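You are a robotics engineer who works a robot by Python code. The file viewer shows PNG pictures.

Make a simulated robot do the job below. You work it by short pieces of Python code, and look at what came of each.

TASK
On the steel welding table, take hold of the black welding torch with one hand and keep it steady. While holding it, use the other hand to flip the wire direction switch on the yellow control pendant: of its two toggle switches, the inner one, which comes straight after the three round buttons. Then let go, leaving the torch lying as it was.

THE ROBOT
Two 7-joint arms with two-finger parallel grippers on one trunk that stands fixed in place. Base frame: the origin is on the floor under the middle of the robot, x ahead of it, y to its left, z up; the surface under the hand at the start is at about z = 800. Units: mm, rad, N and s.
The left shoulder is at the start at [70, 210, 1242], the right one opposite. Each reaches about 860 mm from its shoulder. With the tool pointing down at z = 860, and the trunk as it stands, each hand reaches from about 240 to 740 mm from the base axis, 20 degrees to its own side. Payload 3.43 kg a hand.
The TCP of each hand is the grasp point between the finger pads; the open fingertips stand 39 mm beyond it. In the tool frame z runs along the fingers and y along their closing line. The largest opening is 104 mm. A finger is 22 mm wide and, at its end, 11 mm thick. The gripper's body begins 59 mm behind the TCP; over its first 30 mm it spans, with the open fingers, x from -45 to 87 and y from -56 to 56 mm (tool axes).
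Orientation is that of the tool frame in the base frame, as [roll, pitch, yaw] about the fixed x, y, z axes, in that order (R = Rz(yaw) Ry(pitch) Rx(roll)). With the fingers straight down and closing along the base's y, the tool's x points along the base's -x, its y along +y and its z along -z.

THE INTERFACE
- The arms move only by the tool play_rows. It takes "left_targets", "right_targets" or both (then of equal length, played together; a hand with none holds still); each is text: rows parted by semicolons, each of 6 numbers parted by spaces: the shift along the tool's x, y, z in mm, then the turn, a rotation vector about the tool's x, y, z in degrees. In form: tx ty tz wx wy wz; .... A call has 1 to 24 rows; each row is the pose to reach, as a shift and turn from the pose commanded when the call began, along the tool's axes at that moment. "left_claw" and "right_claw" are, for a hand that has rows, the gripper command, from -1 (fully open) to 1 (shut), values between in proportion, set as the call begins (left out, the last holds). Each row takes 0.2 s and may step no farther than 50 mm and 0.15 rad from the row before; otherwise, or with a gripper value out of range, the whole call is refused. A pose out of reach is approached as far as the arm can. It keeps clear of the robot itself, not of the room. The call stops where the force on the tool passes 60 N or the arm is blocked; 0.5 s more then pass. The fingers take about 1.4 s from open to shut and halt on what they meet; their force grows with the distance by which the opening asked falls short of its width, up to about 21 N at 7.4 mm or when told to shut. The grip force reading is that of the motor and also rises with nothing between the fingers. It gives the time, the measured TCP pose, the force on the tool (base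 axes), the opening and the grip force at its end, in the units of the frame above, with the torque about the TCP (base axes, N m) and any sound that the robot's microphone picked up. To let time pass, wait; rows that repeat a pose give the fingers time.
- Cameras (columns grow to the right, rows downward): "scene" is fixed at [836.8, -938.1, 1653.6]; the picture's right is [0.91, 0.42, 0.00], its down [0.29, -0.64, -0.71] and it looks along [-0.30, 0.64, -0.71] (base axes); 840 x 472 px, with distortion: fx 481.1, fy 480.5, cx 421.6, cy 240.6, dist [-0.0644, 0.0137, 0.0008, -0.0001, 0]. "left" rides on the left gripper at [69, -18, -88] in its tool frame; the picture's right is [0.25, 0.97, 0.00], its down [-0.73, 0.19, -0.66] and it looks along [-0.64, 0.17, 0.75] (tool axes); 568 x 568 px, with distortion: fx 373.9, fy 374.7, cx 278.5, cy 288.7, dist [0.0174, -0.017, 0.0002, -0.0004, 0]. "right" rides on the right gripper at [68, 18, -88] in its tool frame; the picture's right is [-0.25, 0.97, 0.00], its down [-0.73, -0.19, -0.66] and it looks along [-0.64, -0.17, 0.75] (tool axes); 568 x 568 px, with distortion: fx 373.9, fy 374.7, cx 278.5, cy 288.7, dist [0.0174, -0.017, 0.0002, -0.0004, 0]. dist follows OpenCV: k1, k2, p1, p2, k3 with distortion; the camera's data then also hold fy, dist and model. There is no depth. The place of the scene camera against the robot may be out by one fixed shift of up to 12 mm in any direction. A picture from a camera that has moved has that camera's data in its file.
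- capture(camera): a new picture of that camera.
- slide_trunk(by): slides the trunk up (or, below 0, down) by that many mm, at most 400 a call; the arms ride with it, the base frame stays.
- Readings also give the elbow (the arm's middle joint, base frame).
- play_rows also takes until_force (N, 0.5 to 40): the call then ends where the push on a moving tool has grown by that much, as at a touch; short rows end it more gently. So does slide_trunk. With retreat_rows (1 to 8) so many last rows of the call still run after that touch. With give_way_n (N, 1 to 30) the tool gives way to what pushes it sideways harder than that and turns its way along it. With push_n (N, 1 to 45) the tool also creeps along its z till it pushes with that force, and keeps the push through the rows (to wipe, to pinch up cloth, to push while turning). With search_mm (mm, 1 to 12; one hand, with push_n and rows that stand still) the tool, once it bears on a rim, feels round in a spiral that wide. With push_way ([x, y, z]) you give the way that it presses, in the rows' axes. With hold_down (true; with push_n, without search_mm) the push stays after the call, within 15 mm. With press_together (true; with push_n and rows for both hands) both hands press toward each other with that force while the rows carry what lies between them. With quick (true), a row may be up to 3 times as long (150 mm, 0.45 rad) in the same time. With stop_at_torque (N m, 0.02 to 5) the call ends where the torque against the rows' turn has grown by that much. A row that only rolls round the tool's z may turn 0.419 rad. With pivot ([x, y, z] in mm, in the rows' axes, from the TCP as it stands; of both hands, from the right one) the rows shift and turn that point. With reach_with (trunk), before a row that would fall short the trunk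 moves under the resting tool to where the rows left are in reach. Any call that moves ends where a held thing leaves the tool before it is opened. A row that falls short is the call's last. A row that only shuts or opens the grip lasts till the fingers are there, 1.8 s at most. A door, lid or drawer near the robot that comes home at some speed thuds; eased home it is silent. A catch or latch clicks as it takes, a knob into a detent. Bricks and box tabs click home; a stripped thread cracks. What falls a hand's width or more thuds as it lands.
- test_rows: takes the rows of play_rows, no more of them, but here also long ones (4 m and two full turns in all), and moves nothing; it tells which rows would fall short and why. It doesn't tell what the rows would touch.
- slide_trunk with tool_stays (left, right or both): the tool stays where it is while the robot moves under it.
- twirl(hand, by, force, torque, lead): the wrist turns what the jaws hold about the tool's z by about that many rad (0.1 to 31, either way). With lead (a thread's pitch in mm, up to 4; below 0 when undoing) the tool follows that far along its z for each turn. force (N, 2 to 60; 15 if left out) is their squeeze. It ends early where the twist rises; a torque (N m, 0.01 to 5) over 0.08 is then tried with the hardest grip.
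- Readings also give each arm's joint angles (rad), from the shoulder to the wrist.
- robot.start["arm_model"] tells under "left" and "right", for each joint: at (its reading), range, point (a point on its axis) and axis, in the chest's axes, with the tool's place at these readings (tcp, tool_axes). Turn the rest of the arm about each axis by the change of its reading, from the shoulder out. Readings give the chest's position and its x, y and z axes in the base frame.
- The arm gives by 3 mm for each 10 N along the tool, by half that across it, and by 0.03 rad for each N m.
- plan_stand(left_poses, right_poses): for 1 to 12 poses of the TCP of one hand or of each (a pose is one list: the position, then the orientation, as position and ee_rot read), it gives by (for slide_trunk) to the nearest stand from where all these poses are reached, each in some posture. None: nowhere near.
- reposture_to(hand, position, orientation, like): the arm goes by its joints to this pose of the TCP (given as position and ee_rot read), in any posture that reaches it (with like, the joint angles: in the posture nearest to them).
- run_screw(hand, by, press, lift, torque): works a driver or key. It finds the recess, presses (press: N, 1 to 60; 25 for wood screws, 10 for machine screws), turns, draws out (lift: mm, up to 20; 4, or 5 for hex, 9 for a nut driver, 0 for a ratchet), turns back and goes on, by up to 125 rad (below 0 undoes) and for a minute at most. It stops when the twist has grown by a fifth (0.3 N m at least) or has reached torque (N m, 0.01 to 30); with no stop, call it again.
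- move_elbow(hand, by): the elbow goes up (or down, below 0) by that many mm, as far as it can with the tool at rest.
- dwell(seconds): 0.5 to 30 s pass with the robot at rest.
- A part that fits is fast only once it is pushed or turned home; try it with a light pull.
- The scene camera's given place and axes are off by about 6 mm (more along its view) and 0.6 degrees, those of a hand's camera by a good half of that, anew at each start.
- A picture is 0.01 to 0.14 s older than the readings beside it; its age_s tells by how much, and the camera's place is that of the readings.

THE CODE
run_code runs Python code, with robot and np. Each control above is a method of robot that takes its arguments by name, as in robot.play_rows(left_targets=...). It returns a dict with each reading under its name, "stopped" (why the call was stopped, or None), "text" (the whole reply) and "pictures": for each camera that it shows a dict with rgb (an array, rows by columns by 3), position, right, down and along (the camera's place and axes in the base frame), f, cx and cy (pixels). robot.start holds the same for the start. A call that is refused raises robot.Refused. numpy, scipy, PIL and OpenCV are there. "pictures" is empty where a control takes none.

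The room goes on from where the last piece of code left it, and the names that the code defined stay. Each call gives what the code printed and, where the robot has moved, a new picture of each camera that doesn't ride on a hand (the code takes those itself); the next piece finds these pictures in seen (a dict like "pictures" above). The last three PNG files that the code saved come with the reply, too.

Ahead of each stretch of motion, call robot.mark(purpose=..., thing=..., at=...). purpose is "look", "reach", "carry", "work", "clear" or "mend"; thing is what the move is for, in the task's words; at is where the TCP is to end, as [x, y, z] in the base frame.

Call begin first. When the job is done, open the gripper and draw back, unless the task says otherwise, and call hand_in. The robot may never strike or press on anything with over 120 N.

Request:
begin()

```text
The code runs in /workdir/runs/start0.
clock: 0.0
left_position: [522.0, -25.8, 1224.9]
left_ee_rot: [3.141, -0.001, -3.141]
left_force: [0.3, -0.4, 0.3]
left_wrist_torque: [0.02, -0.02, 0.02]
left_opening: 104.0
left_grip_force: 0.0
left_joint angles: [2.546, -0.178, -2.484, 1.381, -0.548, 1.119, -3.0]
left_elbow: [283.2, 127.8, 1510.5]
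right_position: [362.3, -500.9, 1183.0]
right_ee_rot: [-3.141, 0.0, 3.141]
right_force: [0.1, -0.4, 0.4]
right_wrist_torque: [-0.02, 0.01, -0.02]
right_opening: 104.1
right_grip_force: 0.0
right_joint angles: [-0.07, 2.342, -0.044, 1.827, -1.201, 0.702, 1.976]
right_elbow: [118.0, -465.2, 1485.2]
trunk travel left (down, up): [-737.0, 203.0]
chest position: [3.7, -3.1, 1241.4]
chest axes: [[1.0, 0.0, -0.0031], [0.0, 1.0, 0.0023], [0.0031, -0.0023, 1.0]]
at 0 s; pictures: scene
```

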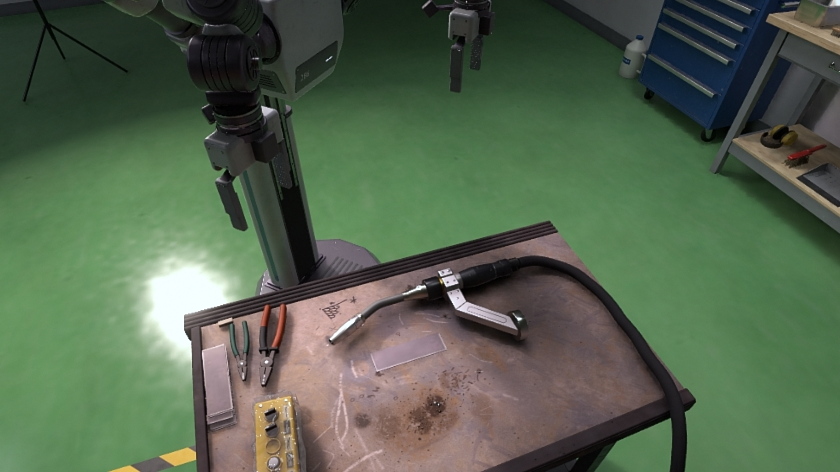

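```python
from PIL import Image
import cv2
print(robot.start.keys())
P={}
for c in ['scene','left','right']:
    r=robot.capture(camera=c)
    p=r['pictures'][c]; P[c]=p
    print(c,{k:v for k,v in p.items() if k!='rgb'})
im=Image.fromarray(P['scene']['rgb'])
im.crop((170,220,620,472)).resize((1800,1008),Image.LANCZOS).save('s.png')
Image.fromarray(P['left']['rgb']).resize((1136,1136),Image.LANCZOS).save('l.png')
Image.fromarray(P['right']['rgb']).resize((1136,1136),Image.LANCZOS).save('r.png')
print(robot.start['arm_model'])
```

```text
dict_keys(['stopped', 'text', 'clock', 'left_position', 'left_ee_rot', 'left_force', 'left_wrist_torque', 'left_opening', 'left_grip_force', 'left_joint angles', 'left_elbow', 'right_position', 'right_ee_rot', 'right_force', 'right_wrist_torque', 'right_opening', 'right_grip_force', 'right_joint angles', 'right_elbow', 'trunk travel left (down, up)', 'chest position', 'chest axes', 'pictures', 'arm_model'])
scene {'position': array([ 836.8, -938.1, 1653.6]), 'right': array([0.9087, 0.4175, 0.    ]), 'down': array([ 0.2949, -0.642 , -0.7077]), 'along': array([-0.2955,  0.6431, -0.7065]), 'f': 481.1, 'cx': 421.6, 'cy': 240.6, 'fy': 480.5, 'dist': array([-0.0644,  0.0137,  0.0008, -0.0001,  0.    ]), 'model': 'radial', 'age_s': 0.072}
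left {'position': array([ 453.7,  -43.1, 1313.5]), 'right': array([-0.2512,  0.968 ,  0.0014]), 'down': array([0.7315, 0.1888, 0.6553]), 'along': array([ 0.6339,  0.1657, -0.7554]), 'f': 373.9, 'cx': 278.5, 'cy': 288.7, 'fy': 374.7, 'dist': array([ 0.0174, -0.017 ,  0.0002, -0.0004,  0.    ]), 'model': 'radial', 'age_s': 0.026}
right {'position': array([ 293.6, -483.7, 1272.3]), 'right': array([ 2.523e-01,  9.676e-01, -6.000e-04]), 'down': array([ 0.7297, -0.1899,  0.657 ]), 'along': array([ 0.6356, -0.1662, -0.754 ]), 'f': 373.9, 'cx': 278.5, 'cy': 288.7, 'fy': 374.7, 'dist': array([ 0.0174, -0.017 ,  0.0002, -0.0004,  0.    ]), 'model': 'radial', 'age_s': 0.032}
{'left': {'at': [2.54574, -0.1782, -2.4836, 1.38038, -0.54838, 1.11945, -3.00092], 'range': [[-1.15192, 2.96706], [-0.40143, 2.56563], [-2.56563, 2.56563], [0.03491, 2.51327], [-1.46608, 1.46608], [-2.00713, 2.00713], [-3.00197, 3.00197]], 'point': [[66.1, 141.6, 0.1], [66.1, 212.3, 0.0], [124.7, 193.6, 87.0], [279.4, 131.8, 273.9], [446.1, -9.5, 219.5], [513.7, -19.2, 186.9], [514.0, -19.4, 131.9]], 'axis': [[0.0, -1.0, 0.0023], [-0.8294, 0.0013, 0.5587], [-0.5498, 0.1754, -0.8167], [0.5855, 0.7782, -0.227], [-0.4271, 0.0581, -0.9023], [0.1405, 0.9901, -0.0028], [-0.0053, 0.0035, 1.0]], 'slides': [False, False, False, False, False, False, False], 'tcp': [514.8, -19.9, -12.6], 'tool_axes': [[-1.0, 0.0002, -0.0053], [0.0003, 1.0, -0.0035], [0.0053, -0.0035, -1.0]]}, 'right': {'at': [-0.06946, 2.34223, -0.04398, 1.82771, -1.20026, 0.70092, 1.97554], 'range': [[-1.15192, 2.96706], [-0.40143, 2.56563], [-2.56563, 2.56563], [0.03491, 2.51327], [-1.46608, 1.46608], [-2.00713, 2.00713], [-3.00197, 3.00197]], 'point': [[66.1, -136.0, 0.8], [66.1, -206.7, 0.9], [71.0, -282.9, 75.2], [112.6, -461.7, 245.6], [333.7, -449.0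, 204.6], [353.3, -494.1, 147.1], [353.7, -494.3, 92.1]], 'axis': [[0.0, -1.0, 0.0023], [-0.9978, 0.0002, 0.0663], [0.0462, -0.7154, 0.6972], [0.0914, 0.6981, 0.7102], [0.2975, -0.6997, 0.6495], [0.9189, 0.3944, 0.004], [0.0061, -0.004, -1.0]], 'slides': [False, False, False, False, False, False, False], 'tcp': [354.5, -494.9, -52.4], 'tool_axes': [[-1.0, -0.0006, -0.0061], [-0.0006, 1.0, -0.004], [0.0061, -0.004, -1.0]]}}
at 0 s; pictures: s.png, l.png, r.png
```

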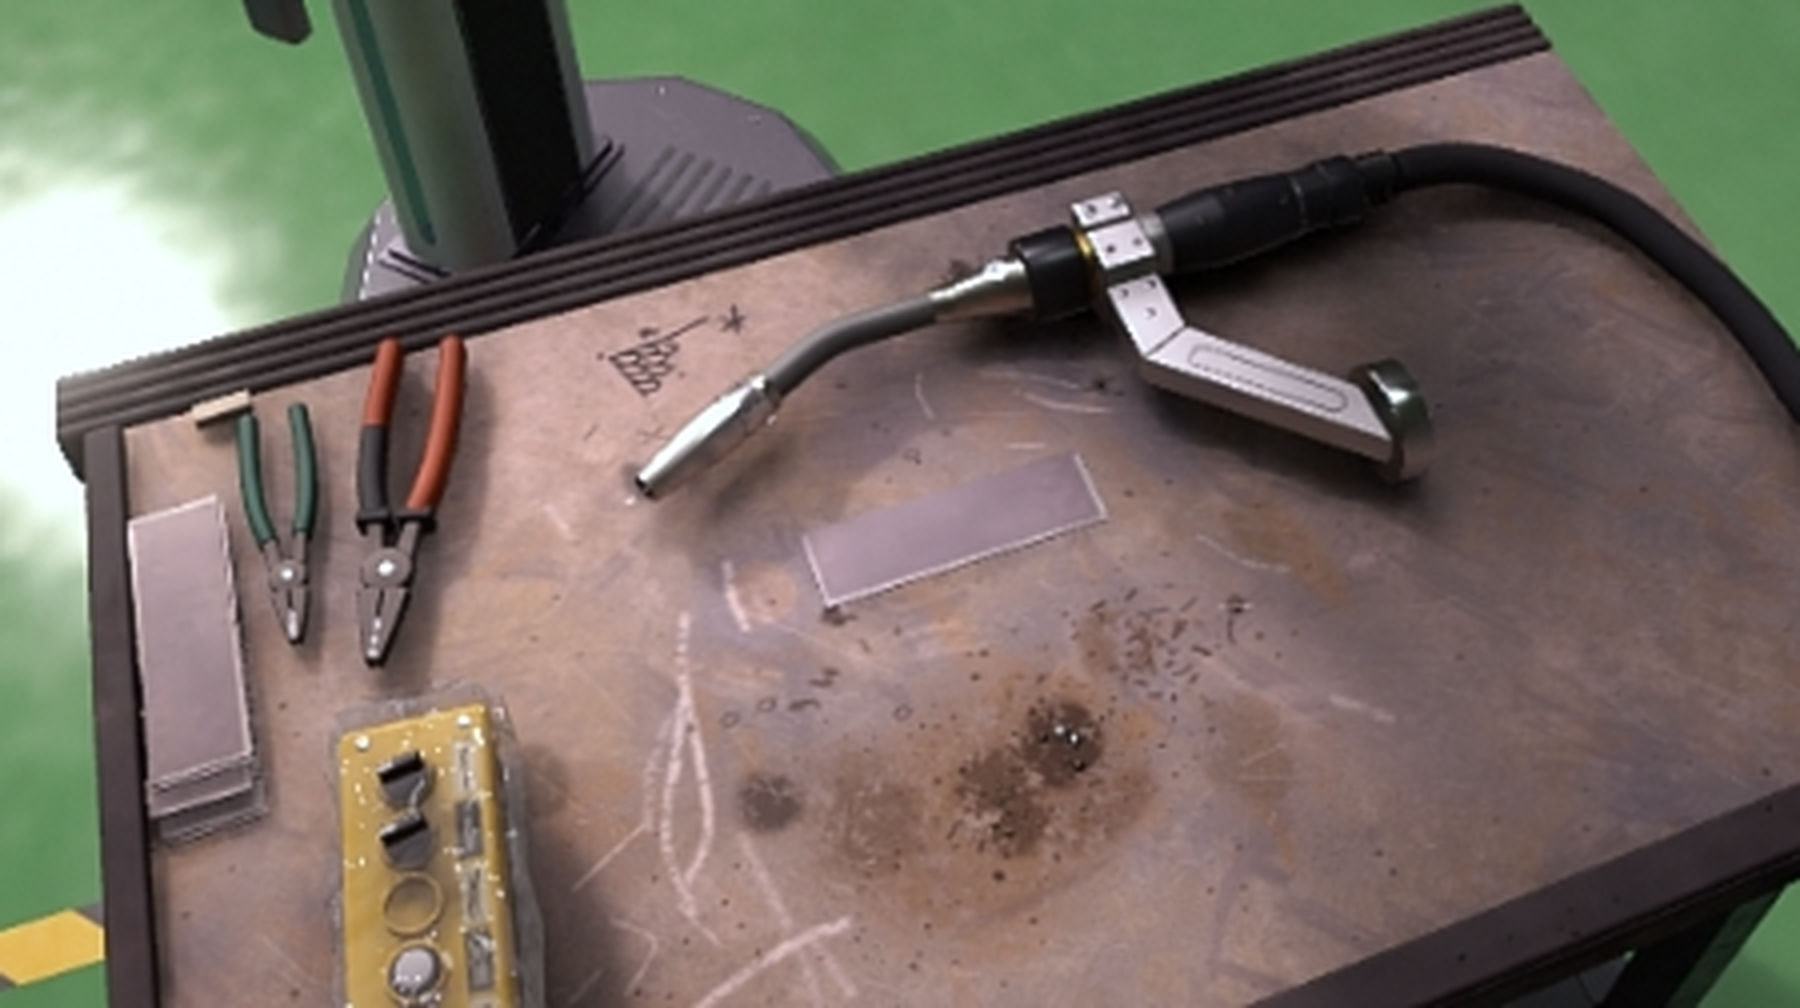

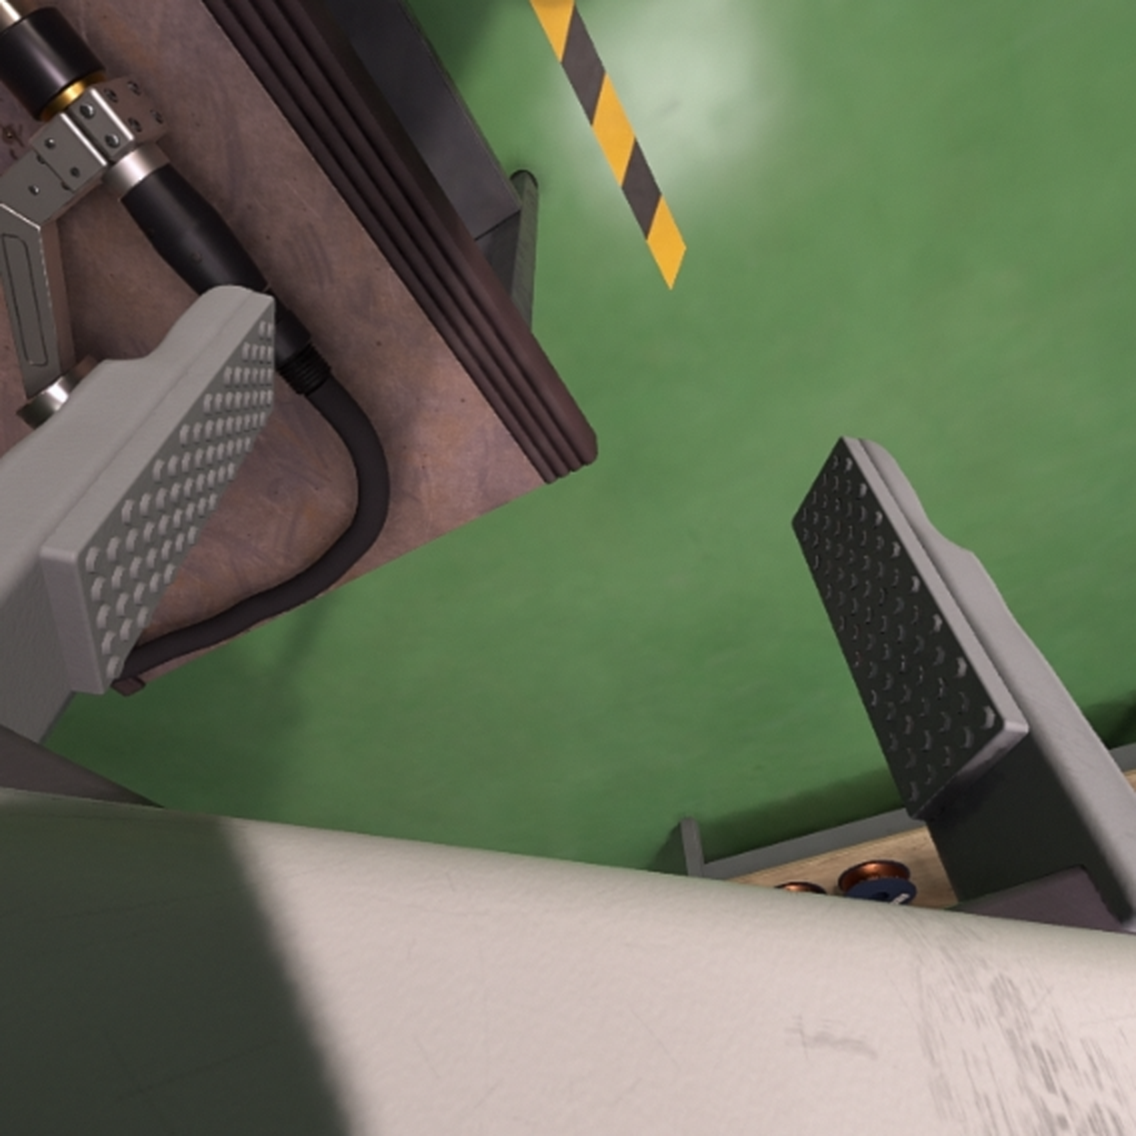

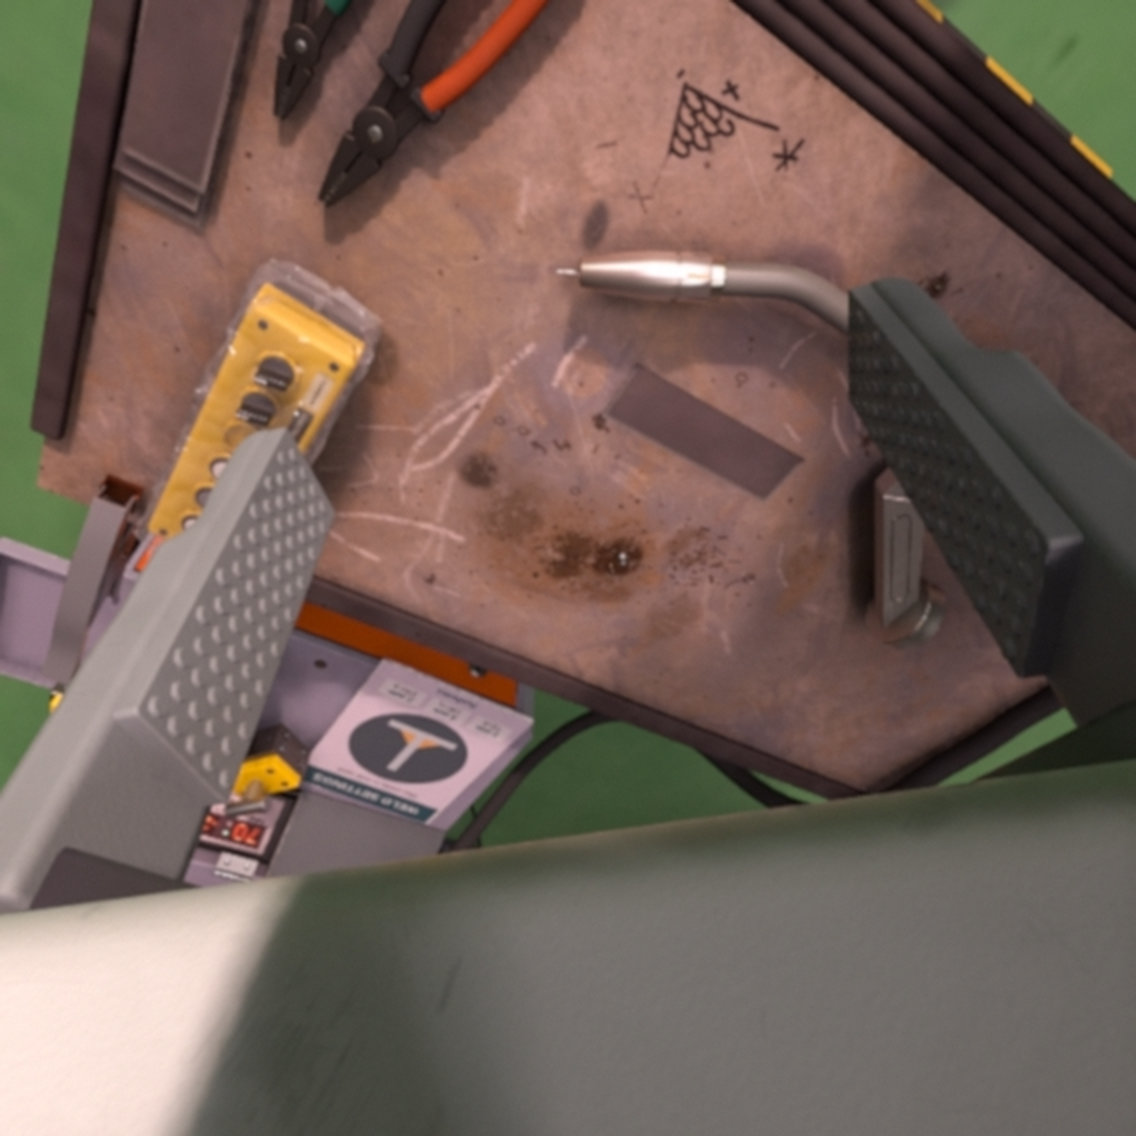

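```python
from scipy.spatial.transform import Rotation as Rot
def ray(p,u,v):
    K=np.array([[p['f'],0,p['cx']],[0,p['fy'],p['cy']],[0,0,1]])
    x,y=cv2.undistortPoints(np.array([[[u,v]]],float),K,np.array(p['dist'],float))[0,0]
    d=x*np.array(p['right'])+y*np.array(p['down'])+np.array(p['along'])
    return np.array(p['position'],float),d/np.linalg.norm(d)
def onz(p,u,v,z):
    o,d=ray(p,u,v); return o+d*(z-o[2])/d[2]
def tri(*obs):
    A=np.zeros((3,3));b=np.zeros(3);rs=[]
    for p,u,v in obs:
        o,d=ray(p,u,v);M=np.eye(3)-np.outer(d,d);A+=M;b+=M@o;rs.append((o,M))
    X=np.linalg.solve(A,b)
    return X.round(1),[round(float(np.linalg.norm(M@(X-o))),1) for o,M in rs]
def proj(p,X):
    X=np.atleast_2d(np.array(X,float))-p['position']
    c=np.stack([X@p['right'],X@p['down'],X@p['along']],1)
    K=np.array([[p['f'],0,p['cx']],[0,p['fy'],p['cy']],[0,0,1]])
    return cv2.projectPoints(c,np.zeros(3),np.zeros(3),K,np.array(p['dist'],float))[0][:,0]
from PIL import ImageDraw
def crop(p,box,s,name,grid=10,pts=None,gamma=1):
    a=p['rgb']
    if gamma!=1: a=(255*(a/255.)**gamma).astype(np.uint8)
    im=Image.fromarray(a).crop(box); im=im.resize((im.width*s,im.height*s),Image.BICUBIC)
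    d=ImageDraw.Draw(im)
    for u in range((box[0]//grid+1)*grid,box[2],grid):
        x=(u-box[0]+.5)*s; d.line([x,0,x,8],fill='cyan'); d.text((x-8,9),str(u),fill='cyan')
    for v in range((box[1]//grid+1)*grid,box[3],grid):
        y=(v-box[1]+.5)*s; d.line([0,y,8,y],fill='cyan'); d.text((10,y-5),str(v),fill='cyan')
    if pts is not None:
        for u,v in pts:
            x=(u-box[0]+.5)*s;y=(v-box[1]+.5)*s; d.ellipse([x-3,y-3,x+3,y+3],outline='red')
    im.save(name)
crop(P['scene'],(235,382,325,472),12,'s.png')
crop(P['right'],(60,120,210,290),7,'r.png')
crop(P['scene'],(390,240,560,350),8,'s2.png')
S=lambda x,y:(P['scene'],170+x/4-.5,220+y/4-.5)
H=lambda c,x,y:(P[c],x/2-.5,y/2-.5)
print('star',tri(S(733,319),H('right',787,154)))
print('plier',tri(S(386,568),H('right',375,132)))
print('plier2',tri(S(288,574),H('right',301,45)))
print('plate',tri(S(805,537),H('right',638,363)),tri(S(1079,454),H('right',803,459)),tri(S(1106,517),H('right',767,499)),tri(S(830,606),H('right',607,413)))
print('screws',tri(S(362,743),H('right',262,325)),tri(S(463,720),H('right',334,367)))
print('corner',tri(S(1553,52),H('left',548,483)))
print('spot',tri(S(1101,384),H('left',12,133)))
print('cable',tri(S(1398,170),H('left',318,388)))
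print('hole',tri(S(1151,313),H('left',35,189)))
```

```text
star (array([ 417.8, -388.4,  797.9]), [4.9, 4.9])
plier (array([ 347.1, -605.9,  807.4]), [6.0, 6.0])
plier2 (array([ 301.6, -628.2,  802. ]), [6.3, 6.3])
plate (array([ 521.2, -492.2,  791.9]), [5.2, 5.2]) (array([ 627.9, -386.4,  791.4]), [4.2, 4.2]) (array([ 656.6, -416. ,  792.1]), [5.2, 5.2]) (array([ 552.3, -521.2,  791.8]), [6.1, 6.1])
screws (array([ 416.1, -698.9,  847.9]), [6.0, 6.0]) (array([ 450.2, -670. ,  848. ]), [6.0, 6.0])
corner (array([788.7,  33.9, 786.6]), [6.6, 6.6])
spot (array([ 623.9, -341.7,  791.4]), [4.7, 4.7])
cable (array([ 730.3, -147.2,  823. ]), [4.8, 4.8])
hole (array([ 639.5, -312.7,  829.2]), [4.5, 4.5])
at 0 s; pictures: s.png, r.png, s2.png
```

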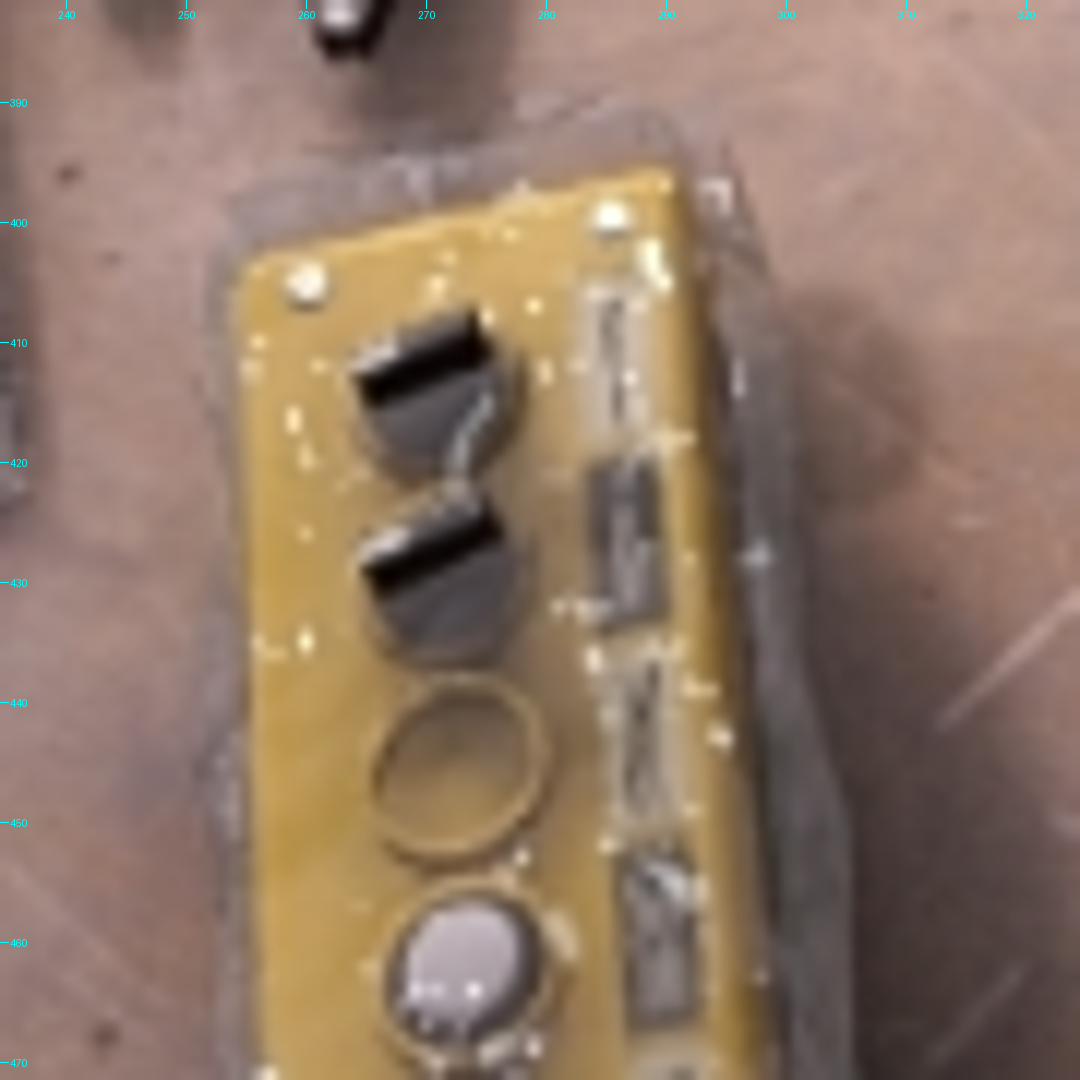

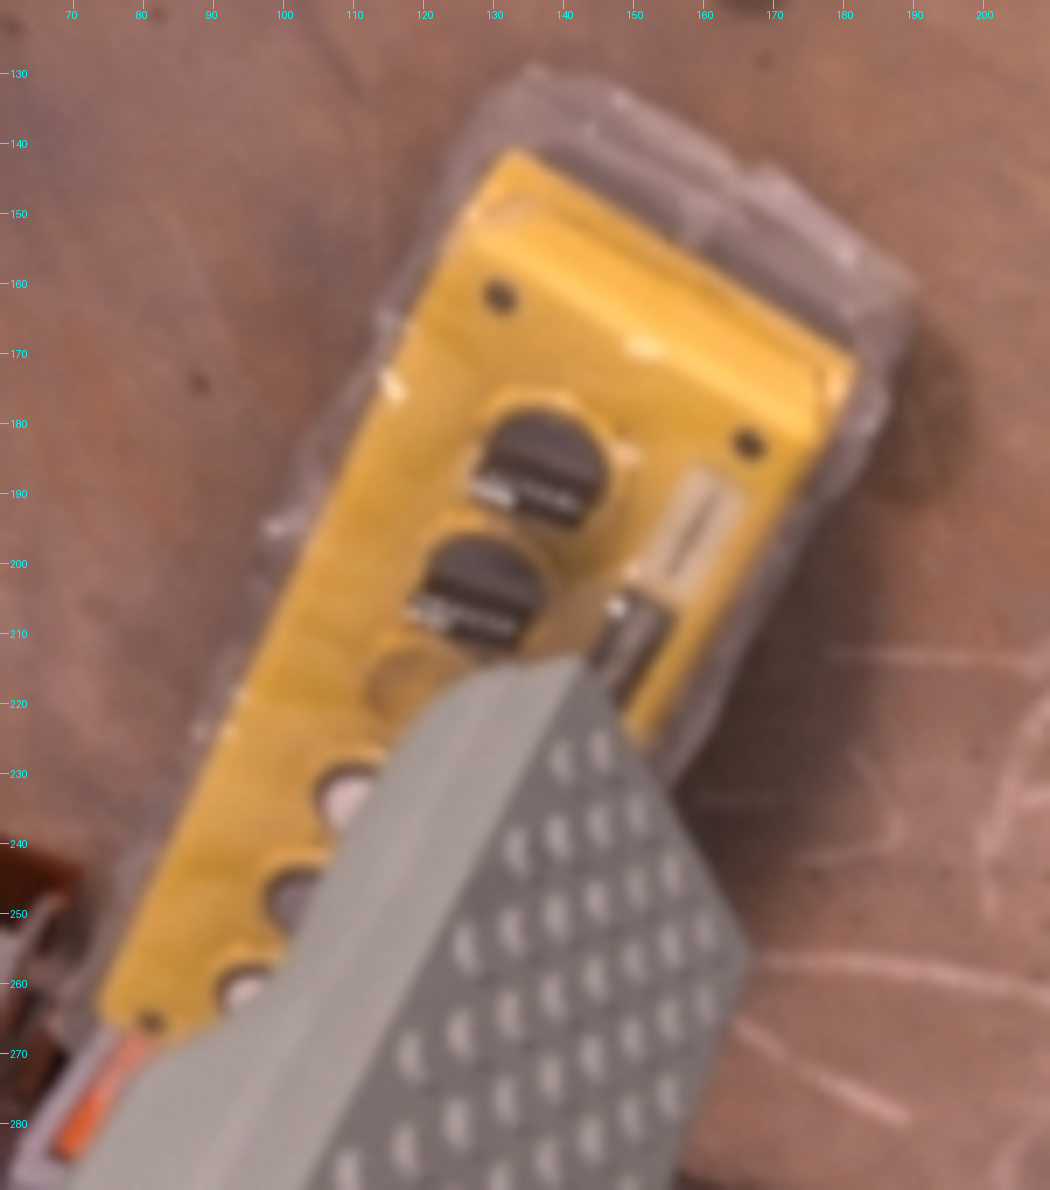

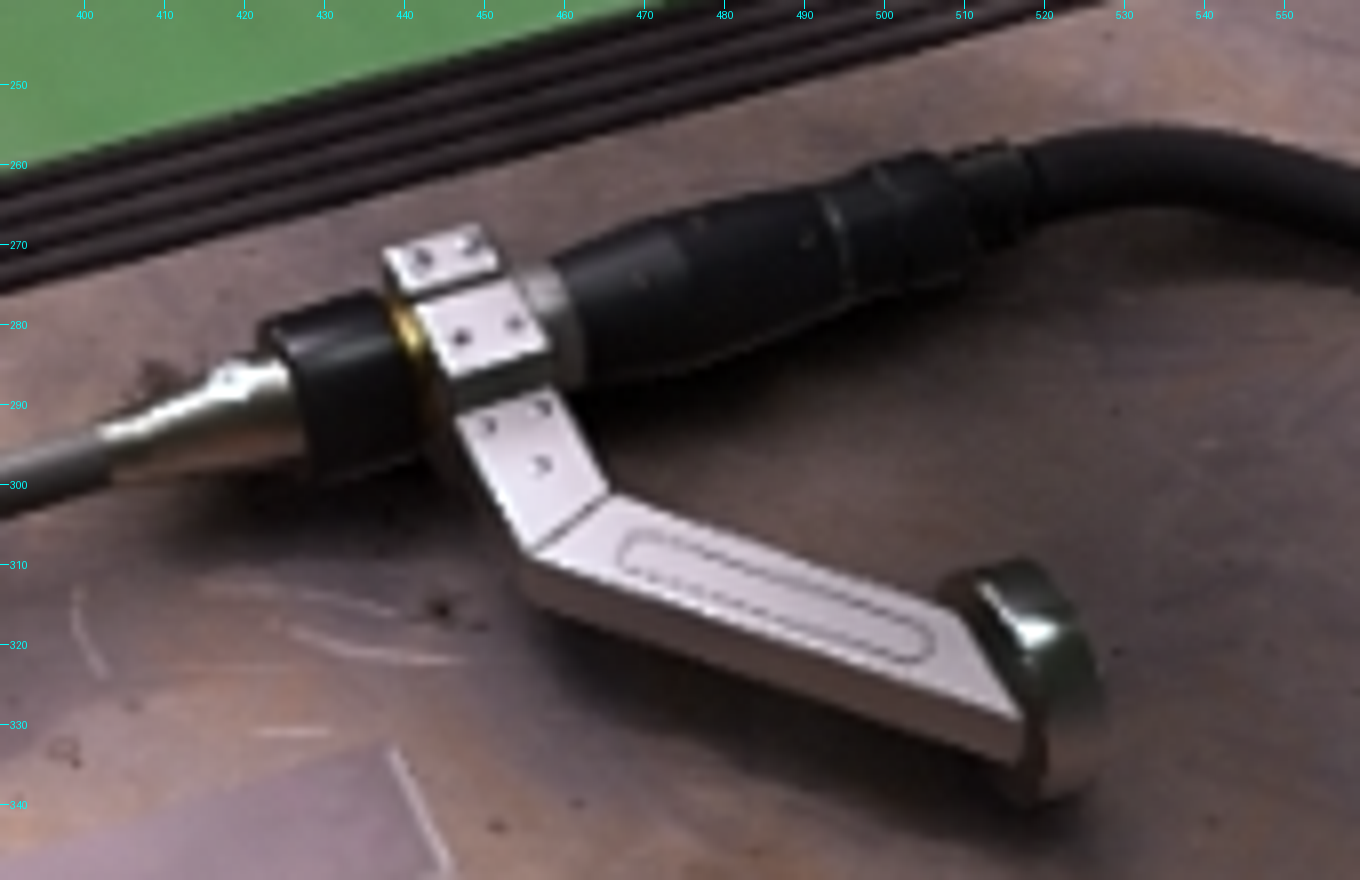

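```python
crop(P['left'],(0,0,200,220),6,'l.png',gamma=.7)
crop(P['scene'],(400,240,560,340),8,'s2.png',gamma=.55)
def tool_R(az,lean,spin):
    # lean fingers toward azimuth az; spin = yaw of the hand before lean
    R0=np.diag([-1.,1,-1])
    a=np.radians(az); ax=np.array([np.sin(a),-np.cos(a),0])
    return Rot.from_rotvec(ax*np.radians(lean)).as_matrix()@Rot.from_euler('z',spin,degrees=True).as_matrix()@R0
def rpy(R): return list(map(float,Rot.from_matrix(R).as_euler('xyz')))
print(tool_R(-40,30,48).round(2))
G=np.array([680,-225,825.])
for spin in (48,-132):
  for lean in (10,20,25,30,35,40,45):
    R=tool_R(-42,lean,spin); p=G-25*R[:,2]
    r=robot.plan_stand(left_poses=[list(map(float,p))+rpy(R)])
    print(spin,lean,r['text'])
```

```text
[[-0.67 -0.64  0.38]
 [-0.75  0.58 -0.32]
 [-0.02 -0.5  -0.87]]
48 10 by: None
48 20 by: None
48 25 by: None
48 30 by: None
48 35 by: -200.0
48 40 by: -200.0
48 45 by: -200.0
-132 10 by: None
-132 20 by: None
-132 25 by: None
-132 30 by: None
-132 35 by: -200.0
-132 40 by: -200.0
-132 45 by: -200.0
at 0 s; pictures: scene, l.png, s2.png
```

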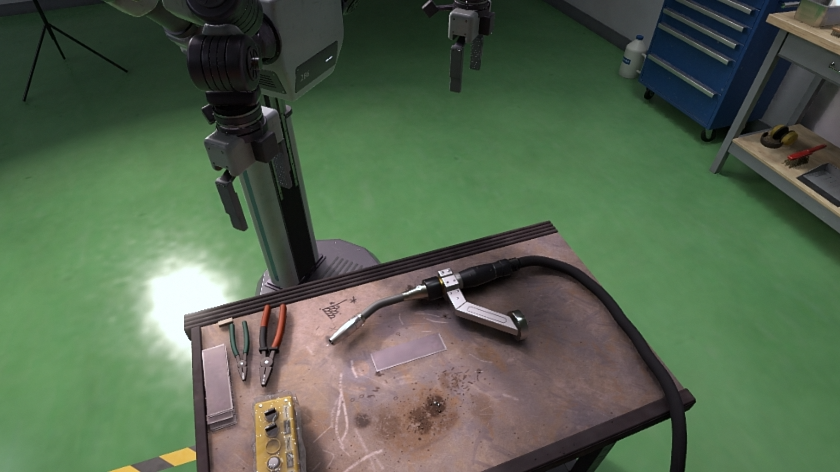

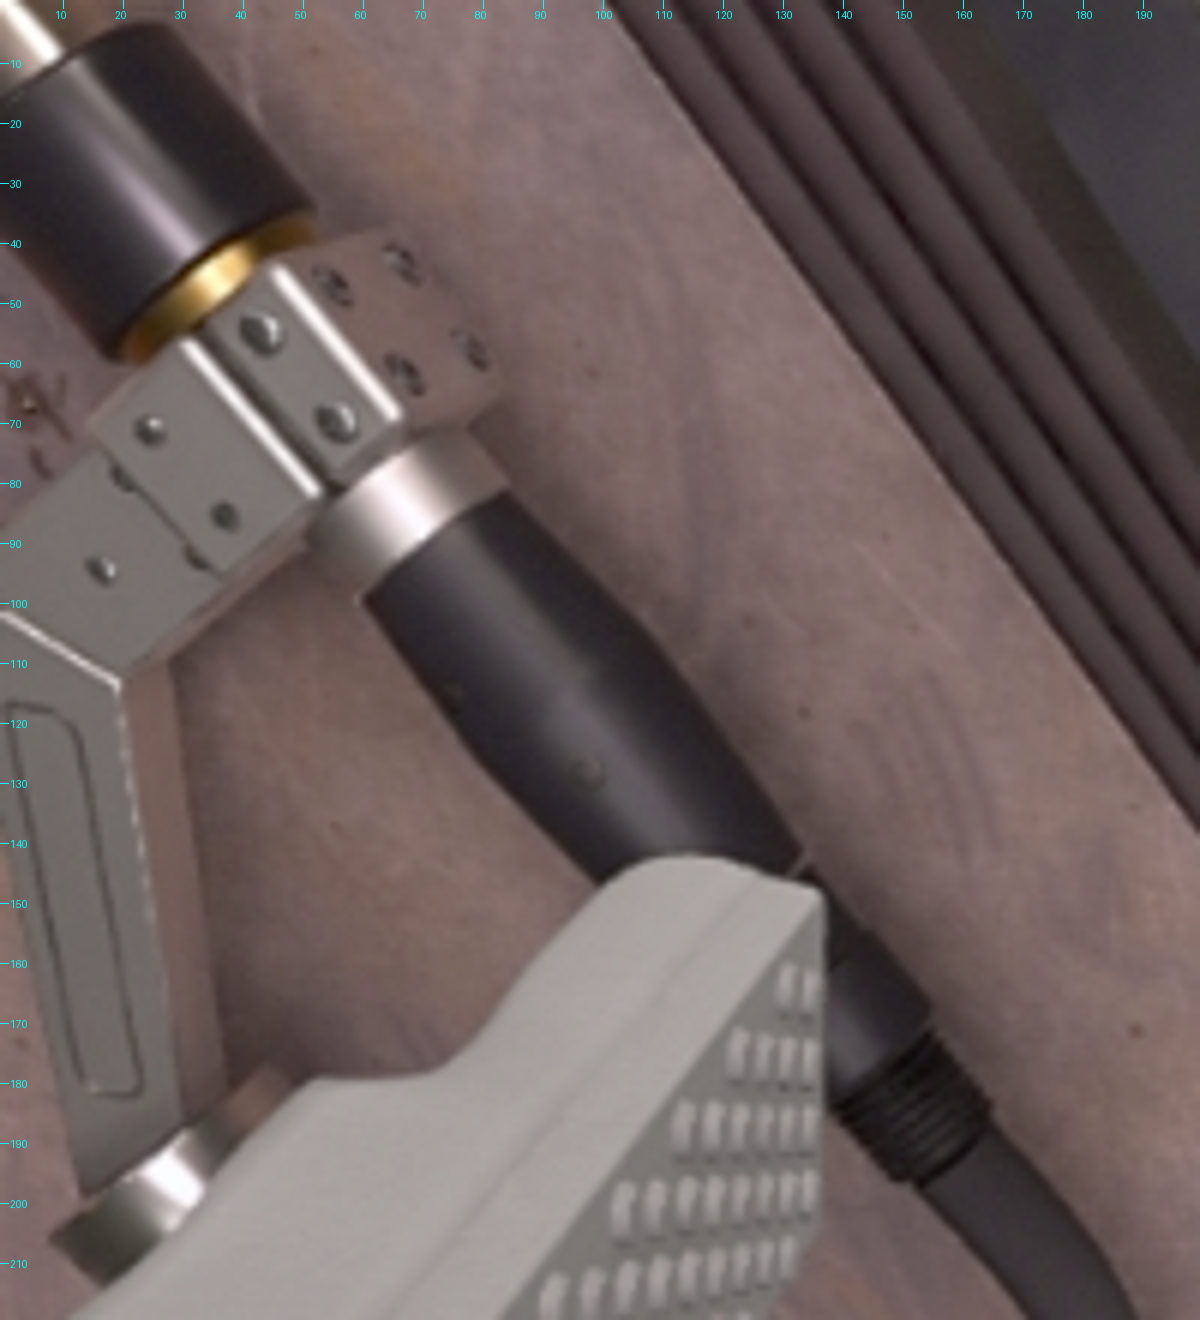

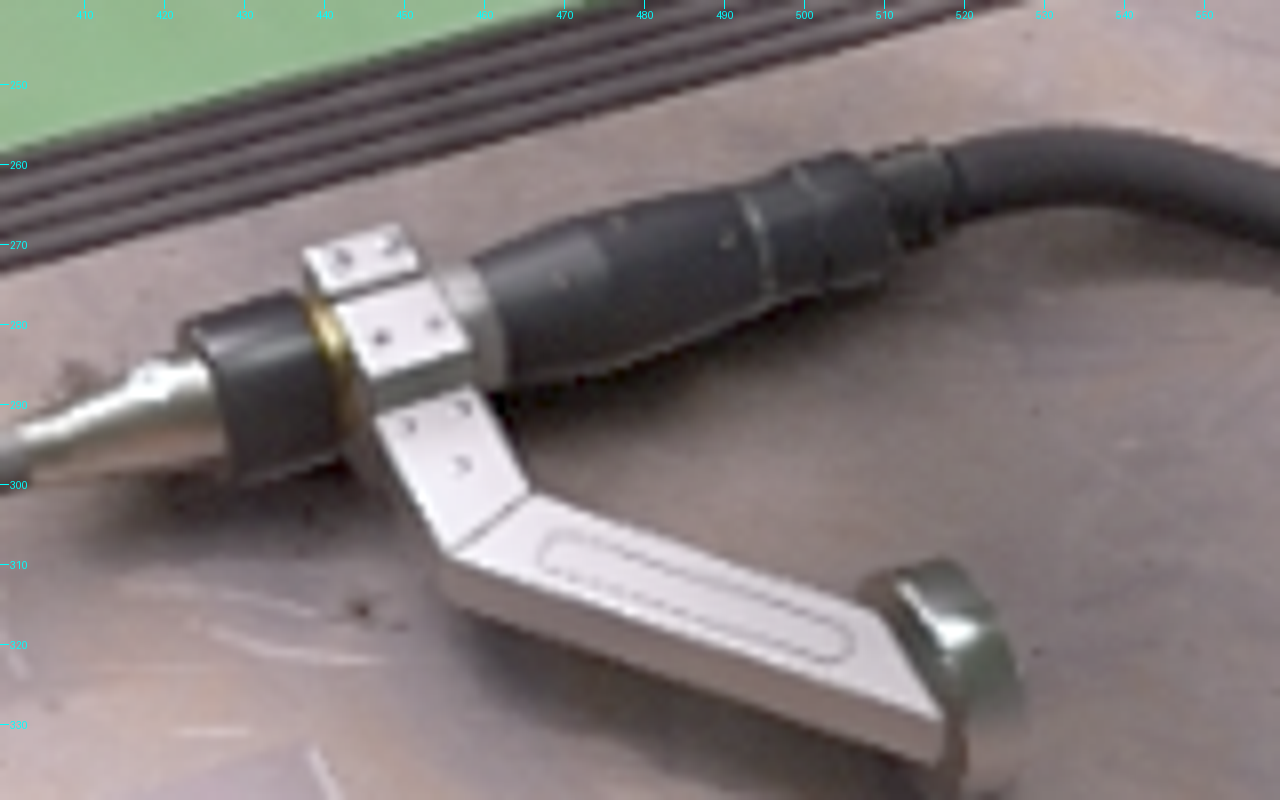

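```python
from scipy.optimize import least_squares
def adj(p,x):
    q=dict(p); R=Rot.from_rotvec(np.radians(x[3:6])).as_matrix()
    q['position']=p['position']+x[:3]
    for k in('right','down','along'): q[k]=R@p[k]
    return q
s4=lambda x,y:(170+x/4-.5,220+y/4-.5); h2=lambda x,y:(x/2-.5,y/2-.5)
obs=[ # name, ontable(offset or None), dict
('star',0,{'scene':s4(733,319),'right':h2(787,154)}),
('pl1',None,{'scene':s4(386,568),'right':h2(375,132)}),
('pl2',None,{'scene':s4(288,574),'right':h2(301,45)}),
('pa',2,{'scene':s4(805,537),'right':h2(638,363)}),
('pb',2,{'scene':s4(1079,454),'right':h2(803,459)}),
('pc',2,{'scene':s4(1106,517),'right':h2(767,499)}),
('pd',2,{'scene':s4(830,606),'right':h2(607,413)}),
('blot',0,{'scene':s4(770,800),'right':h2(478,468)}),
('ring',0,{'scene':s4(903,713),'right':h2(575,491)}),
('ring2',0,{'scene':s4(911,456),'right':h2(742,380)}),
('sc1',None,{'scene':(260,405.1),'right':(130.8,162)}),
('sc2',None,{'scene':(285.3,399.4),'right':(166.4,183)}),
('corner',0,{'scene':s4(1553,52),'left':h2(548,483)}),
('spot',0,{'scene':(444.5,315.5),'left':(4.2,66.5),'right':h2(868,441)}),
('c1',None,{'scene':(442.4,271.7),'left':(43,54.7)}),
('c2',None,{'scene':(448.5,270.0),'left':(55.7,69.8)}),
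('c3',None,{'scene':(447.1,281.6),'left':(24.5,71)}),
('c4',None,{'scene':(453.7,279.9),'left':(36.8,85.5)}),
('h',None,{'scene':(457.3,297.4),'left':(16.5,94.5)}),
('knee',None,{'scene':(465.7,301),'left':(19.5,113.5)}),
('farcorner',None,{'scene':(695,399),'left':h2(128,696)}),
]
cams=['scene','left','right']
X0=np.array([tri(*[(P[c],*uv) for c,uv in o[2].items()])[0] for o in obs])
def res(x):
    r=[];Q={c:adj(P[c],x[6*i:6*i+6]) for i,c in enumerate(cams)}
    zt=x[18];X=x[19:].reshape(-1,3)
    r+=list(x[0:3]/7)+list(x[3:6]/.45)
    for i in(1,2): r+=list(x[6*i:6*i+3]/2.5)+list(x[6*i+3:6*i+6]/.3)
    r.append((zt-800)/6)
    for o,Xi in zip(obs,X):
        for c,uv in o[2].items(): r+=list((proj(Q[c],Xi)[0]-uv)/.7)
        if o[1] is not None: r.append((Xi[2]-zt-o[1])/1)
    return np.array(r)
sol=least_squares(res,np.r_[np.zeros(18),800,X0.ravel()],loss='soft_l1')
x=sol.x;print(x[:18].reshape(3,6).round(2),x[18],sol.cost)
Q={c:adj(P[c],x[6*i:6*i+6]) for i,c in enumerate(cams)}
for o,Xi in zip(obs,x[19:].reshape(-1,3)): print(o[0],Xi.round(1),[ (proj(Q[c],Xi)[0]-uv).round(1) for c,uv in o[2].items()])
# handle axis
for n,a,b in [('front',(459,279.7),(72,90.3)),('fat',(473.5,276),(93,114.5)),('rear',(517,263.5),(158,191))]:
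    print(n,tri((Q['scene'],*a),(Q['left'],*b)))
for a,b in [((60,99.3),(84.3,81.3)),((78.5,125.5),(107,103))]:
    o,d=ray(Q['left'],*a);o,e=ray(Q['left'],*b); c=onz(Q['left'],(a[0]+b[0])/2,(a[1]+b[1])/2,825)
    print(c, np.linalg.norm(d-e)*np.linalg.norm(c-o))
print('inner',tri((Q['scene'],270,425.5),(Q['right'],125.5,208.5)))
print('outer',tri((Q['scene'],269.5,410.3),(Q['right'],135,191.3)))
```

```text
[[-0.82  3.49 -1.91  0.5  -0.45  0.04]
 [ 0.28  0.06 -1.11  0.1   0.02 -0.1 ]
 [-0.17 -0.47  2.84 -0.06 -0.16  0.07]] 795.5115239624412 9.526602932435875
star [ 422.8 -383.7  795.9] [array([0.2, 0.9]), array([ 0.1, -0.2])]
pl1 [ 352.2 -602.1  811.1] [array([ 0., -0.]), array([-0., -0.])]
pl2 [ 307.2 -624.2  806.2] [array([ 0.1, -0. ]), array([-0., -0.])]
pa [ 525.5 -488.7  797. ] [array([-0.4, -0.5]), array([-0. ,  0.4])]
pb [ 631.7 -383.4  797. ] [array([-0.9, -0.2]), array([0.2, 0.6])]
pc [ 660.9 -412.3  797.1] [array([-0.2, -0.4]), array([-0.1,  0.3])]
pd [ 556.6 -517.3  797.1] [array([ 0.1, -0.7]), array([-0.3,  0.2])]
blot [ 578.6 -620.2  795.5] [array([-0.8,  0.3]), array([0.6, 0.2])]
ring [ 616.1 -554.6  795.8] [array([0.1, 0.3]), array([ 0.1, -0.2])]
ring2 [ 554.9 -421.5  796. ] [array([0.7, 0.3]), array([-0.1, -0.5])]
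sc1 [ 420.9 -694.4  852.1] [array([ 0.2, -0. ]), array([-0.1, -0. ])]
sc2 [ 454.9 -666.   852.2] [array([ 0.1, -0. ]), array([-0.1, -0. ])]
corner [789.5  36.3 795.3] [array([ 0. , -0.4]), array([-0.2,  0. ])]
spot [ 626.6 -336.9  796.3] [array([0.2, 0.6]), array([0.1, 0. ]), array([-0.1, -0.4])]
c1 [ 587.  -264.5  849.6] [array([-0.4,  0. ]), array([0. , 0.1])]
c2 [ 598.6 -253.2  849.5] [array([ 0.2, -0. ]), array([-0. , -0.1])]
c3 [ 608.2 -286.2  849.4] [array([-0.1,  0. ]), array([0., 0.])]
c4 [ 620.  -275.4  849.6] [array([ 0.2, -0. ]), array([-0. , -0.1])]
h [ 641.2 -306.9  835.2] [array([-0.2,  0. ]), array([0. , 0.1])]
knee [ 662.6 -307.4  835.1] [array([ 0.5, -0. ]), array([-0. , -0.2])]
farcorner [1144.7 -321.6  804.5] [array([ 0., -0.]), array([-0., -0.])]
front (array([ 623.9, -248.8,  824.3]), [0.5, 0.5])
fat (array([ 648. , -225.8,  824.4]), [1.7, 1.7])
rear (array([ 728.9, -145. ,  825.2]), [0.3, 0.3])
[ 624.10722363 -248.19334962  825.        ] 35.35594711688162
[ 645.95858513 -226.46101707  825.        ] 44.18689567720538
inner (array([ 466.9, -721.8,  868. ]), [0.0, 0.0])
outer (array([ 449.4, -699.8,  867.5]), [0.1, 0.1])
at 0 s; pictures: none, as the robot has not moved
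```

```python
G=np.array([650,-223,824.5])
a=onz(Q['right'],118,206,868);b=onz(Q['right'],133,210,868);print(a,b,np.degrees(np.arctan2(*(b-a)[1::-1])))
a=onz(Q['scene'],264.5,427.7,868);b=onz(Q['scene'],275,423,868);print(a,b,np.degrees(np.arctan2(*(b-a)[1::-1])))
for lean in (18,20,22,24,26,28,30):
    R=tool_R(-42,lean,45); p=G-29*R[:,2]
    print('L',lean,robot.plan_stand(left_poses=[list(map(float,p))+rpy(R)])['text'])
SW=np.array([467,-722,862.])
for lean in (0,3,5,8,12,16,20):
    R=tool_R(-52,lean,53); p=SW-37*R[:,2]
    print('R',lean,robot.plan_stand(right_poses=[list(map(float,p))+rpy(R)])['text'])
```

```text
[ 461.56885031 -728.83502198  868.        ] [ 470.97150009 -714.01598398  868.        ] 57.60495526175602
[ 460.93365831 -728.96127276  868.        ] [ 471.89164767 -714.52001575  868.        ] 52.80886501000114
L 18 by: None
L 20 by: None
L 22 by: None
L 24 by: None
L 26 by: None
L 28 by: None
L 30 by: -200.0
R 0 by: None
R 3 by: None
R 5 by: None
R 8 by: -100.0
R 12 by: -100.0
R 16 by: -100.0
R 20 by: -100.0
at 0 s; pictures: scene
```

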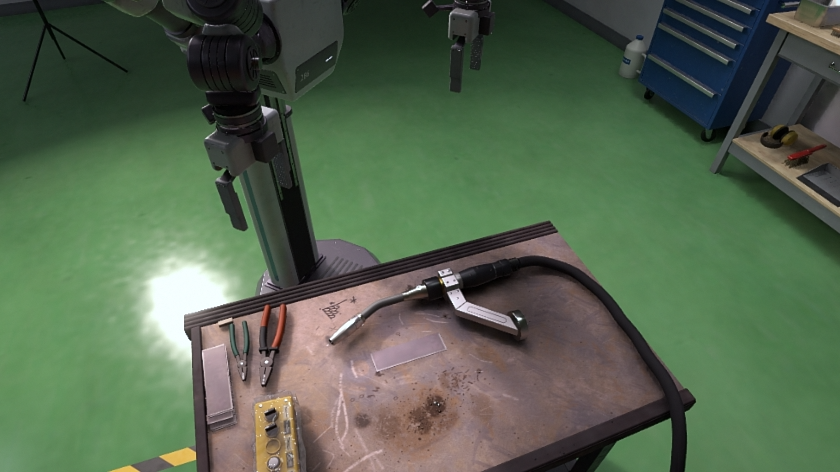

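```python
AM=robot.start['arm_model']
def fk(h,q,chest=None,axes=None):
    m=AM[h];R=np.eye(3);t=np.zeros(3);pts=[]
    for i in range(7):
        p=np.array(m['point'][i]);a=np.array(m['axis'][i]);a=a/np.linalg.norm(a)
        pts.append(R@p+t)
        Ri=Rot.from_rotvec(a*(q[i]-m['at'][i])).as_matrix()
        t=t+R@(p-Ri@p);R=R@Ri
    C=np.array(axes if axes is not None else robot.start['chest axes']).T;c=np.array(chest if chest is not None else robot.start['chest position'])
    return C@(R@np.array(m['tcp'])+t)+c, C@R@np.array(m['tool_axes']).T,[C@p+c for p in pts]
for h in('left','right'):
    print(fk(h,robot.start[h+'_joint angles'])[0])
for e in (0.035,.1,.2,.3,.4,.5,.6,.7,.8,1):
    q=list(AM['left']['at']);q[3]=e;p,R,pts=fk('left',q);print(e,np.linalg.norm(pts[5]-pts[1]).round(1),end='; ')
print()
def ik(h,p,R,dz,q0=None):
    q0=np.array(AM[h]['at'] if q0 is None else q0);rg=np.array(AM[h]['range']);c=np.array(robot.start['chest position'])+[0,0,dz]
    def f(q):
        a,b,_=fk(h,q,c);return np.r_[a-p,200*Rot.from_matrix(b@R.T).as_rotvec(),.3*(q-q0)]
    s=least_squares(f,np.clip(q0,rg[:,0]+.01,rg[:,1]-.01),bounds=(rg[:,0],rg[:,1]))
    return s.x.round(2),np.linalg.norm(s.fun[:6]).round(1)
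for lean in (18,20,22,24,26,28,30):
    R=tool_R(-42,lean,45); p=G-29*R[:,2];print(lean,ik('left',p,R,-200))
for lean in (0,3,5,8,12):
    R=tool_R(-52,lean,53); p=SW-37*R[:,2];print(lean,ik('right',p,R,-200))
R=tool_R(-42,30,45); p=G-29*R[:,2]
R2=tool_R(-52,8,53); p2=SW-37*R2[:,2]
print(robot.plan_stand(left_poses=[list(map(float,p))+rpy(R)],right_poses=[list(map(float,p2))+rpy(R2)])['text'])
```

```text
[ 518.48744734  -22.7762242  1227.12625048]
[ 357.88978734 -497.88552997 1186.65772185]
0.035 645.0; 0.1 646.3; 0.2 646.9; 0.3 645.9; 0.4 643.4; 0.5 639.3; 0.6 633.6; 0.7 626.3; 0.8 617.5; 1 595.4; 
18 (array([ 1.86, -0.4 , -2.15,  0.74, -0.81,  0.49, -2.5 ]), np.float64(32.5))
20 (array([ 1.85, -0.4 , -2.13,  0.74, -0.82,  0.45, -2.52]), np.float64(26.8))
22 (array([ 1.84, -0.4 , -2.11,  0.73, -0.84,  0.42, -2.54]), np.float64(21.1))
24 (array([ 1.83, -0.4 , -2.08,  0.73, -0.85,  0.39, -2.56]), np.float64(15.4))
26 (array([ 1.82, -0.4 , -2.05,  0.72, -0.87,  0.35, -2.58]), np.float64(9.8))
28 (array([ 1.81, -0.4 , -2.03,  0.71, -0.88,  0.32, -2.6 ]), np.float64(4.1))
30 (array([ 1.88, -0.4 , -2.21,  0.83, -0.69,  0.38, -2.39]), np.float64(0.0))
0 (array([-1.12,  2.29, -0.33,  0.45, -0.13,  1.41,  1.2 ]), np.float64(0.0))
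3 (array([-0.99,  2.32, -0.37,  0.64, -0.23,  1.25,  1.11]), np.float64(0.0))
5 (array([-0.93,  2.33, -0.37,  0.73, -0.29,  1.16,  1.07]), np.float64(0.0))
8 (array([-0.86,  2.34, -0.36,  0.85, -0.37,  1.03,  1.02]), np.float64(0.0))
12 (array([-0.76,  2.33, -0.33,  0.98, -0.45,  0.87,  0.97]), np.float64(0.0))
by: -200.0
at 0 s; pictures: scene
```

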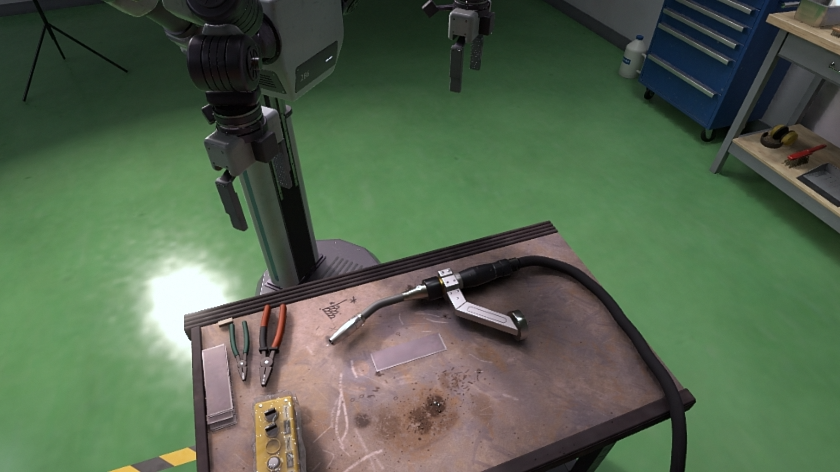

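```python
u=np.array([np.cos(np.radians(44.7)),np.sin(np.radians(44.7)),0]);F0=np.array([647,-226,824.5])
def gripR(al,be):
    R=tool_R(44.7-90,al,44.7)
    return R@Rot.from_euler('y',be,degrees=True).as_matrix()
print(gripR(25,15).round(2))
for s in (0,20,40):
  for be in (-10,0,10,20,30):
    out=[]
    for al in (22,25,28,31):
        R=gripR(al,be);p=F0+s*u-31*R[:,2];out.append(float(ik('left',p,R,-200)[1]))
    print(s,be,out)
for dz in(-150,-180,-200,-230,-260):
    R=gripR(25,10);p=F0+5*u-31*R[:,2];print(dz,ik('left',p,R,dz))
```

```text
[[-0.76 -0.64  0.1 ]
 [-0.6   0.64 -0.47]
 [ 0.23 -0.42 -0.88]]
0 -10 [28.1, 19.4, 10.7, 2.0]
0 0 [20.0, 11.3, 2.6, 0.0]
0 10 [12.5, 4.1, 0.0, 0.0]
0 20 [7.8, 0.0, 0.0, 0.0]
0 30 [15.2, 8.8, 2.6, 0.0]
20 -10 [26.0, 17.3, 8.5, 0.1]
20 0 [18.3, 9.6, 1.0, 0.0]
20 10 [11.0, 2.7, 0.0, 0.0]
20 20 [9.1, 1.3, 0.0, 0.0]
20 30 [19.9, 13.7, 7.6, 1.8]
40 -10 [24.4, 15.7, 7.0, 0.0]
40 0 [16.9, 8.3, 0.0, 0.0]
40 10 [10.0, 1.6, 0.0, 0.0]
40 20 [12.3, 4.8, 0.0, 0.0]
40 30 [25.0, 18.9, 13.0, 7.2]
-150 (array([ 1.74, -0.4 , -2.38,  0.64, -0.44,  0.67, -2.36]), np.float64(5.3))
-180 (array([ 1.81, -0.4 , -2.4 ,  0.66, -0.43,  0.72, -2.31]), np.float64(4.1))
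-200 (array([ 1.85, -0.4 , -2.41,  0.67, -0.41,  0.75, -2.28]), np.float64(3.7))
-230 (array([ 1.91, -0.4 , -2.43,  0.68, -0.37,  0.81, -2.22]), np.float64(3.5))
-260 (array([ 1.96, -0.4 , -2.45,  0.68, -0.32,  0.87, -2.16]), np.float64(3.9))
at 0 s; pictures: none, as the robot has not moved
```

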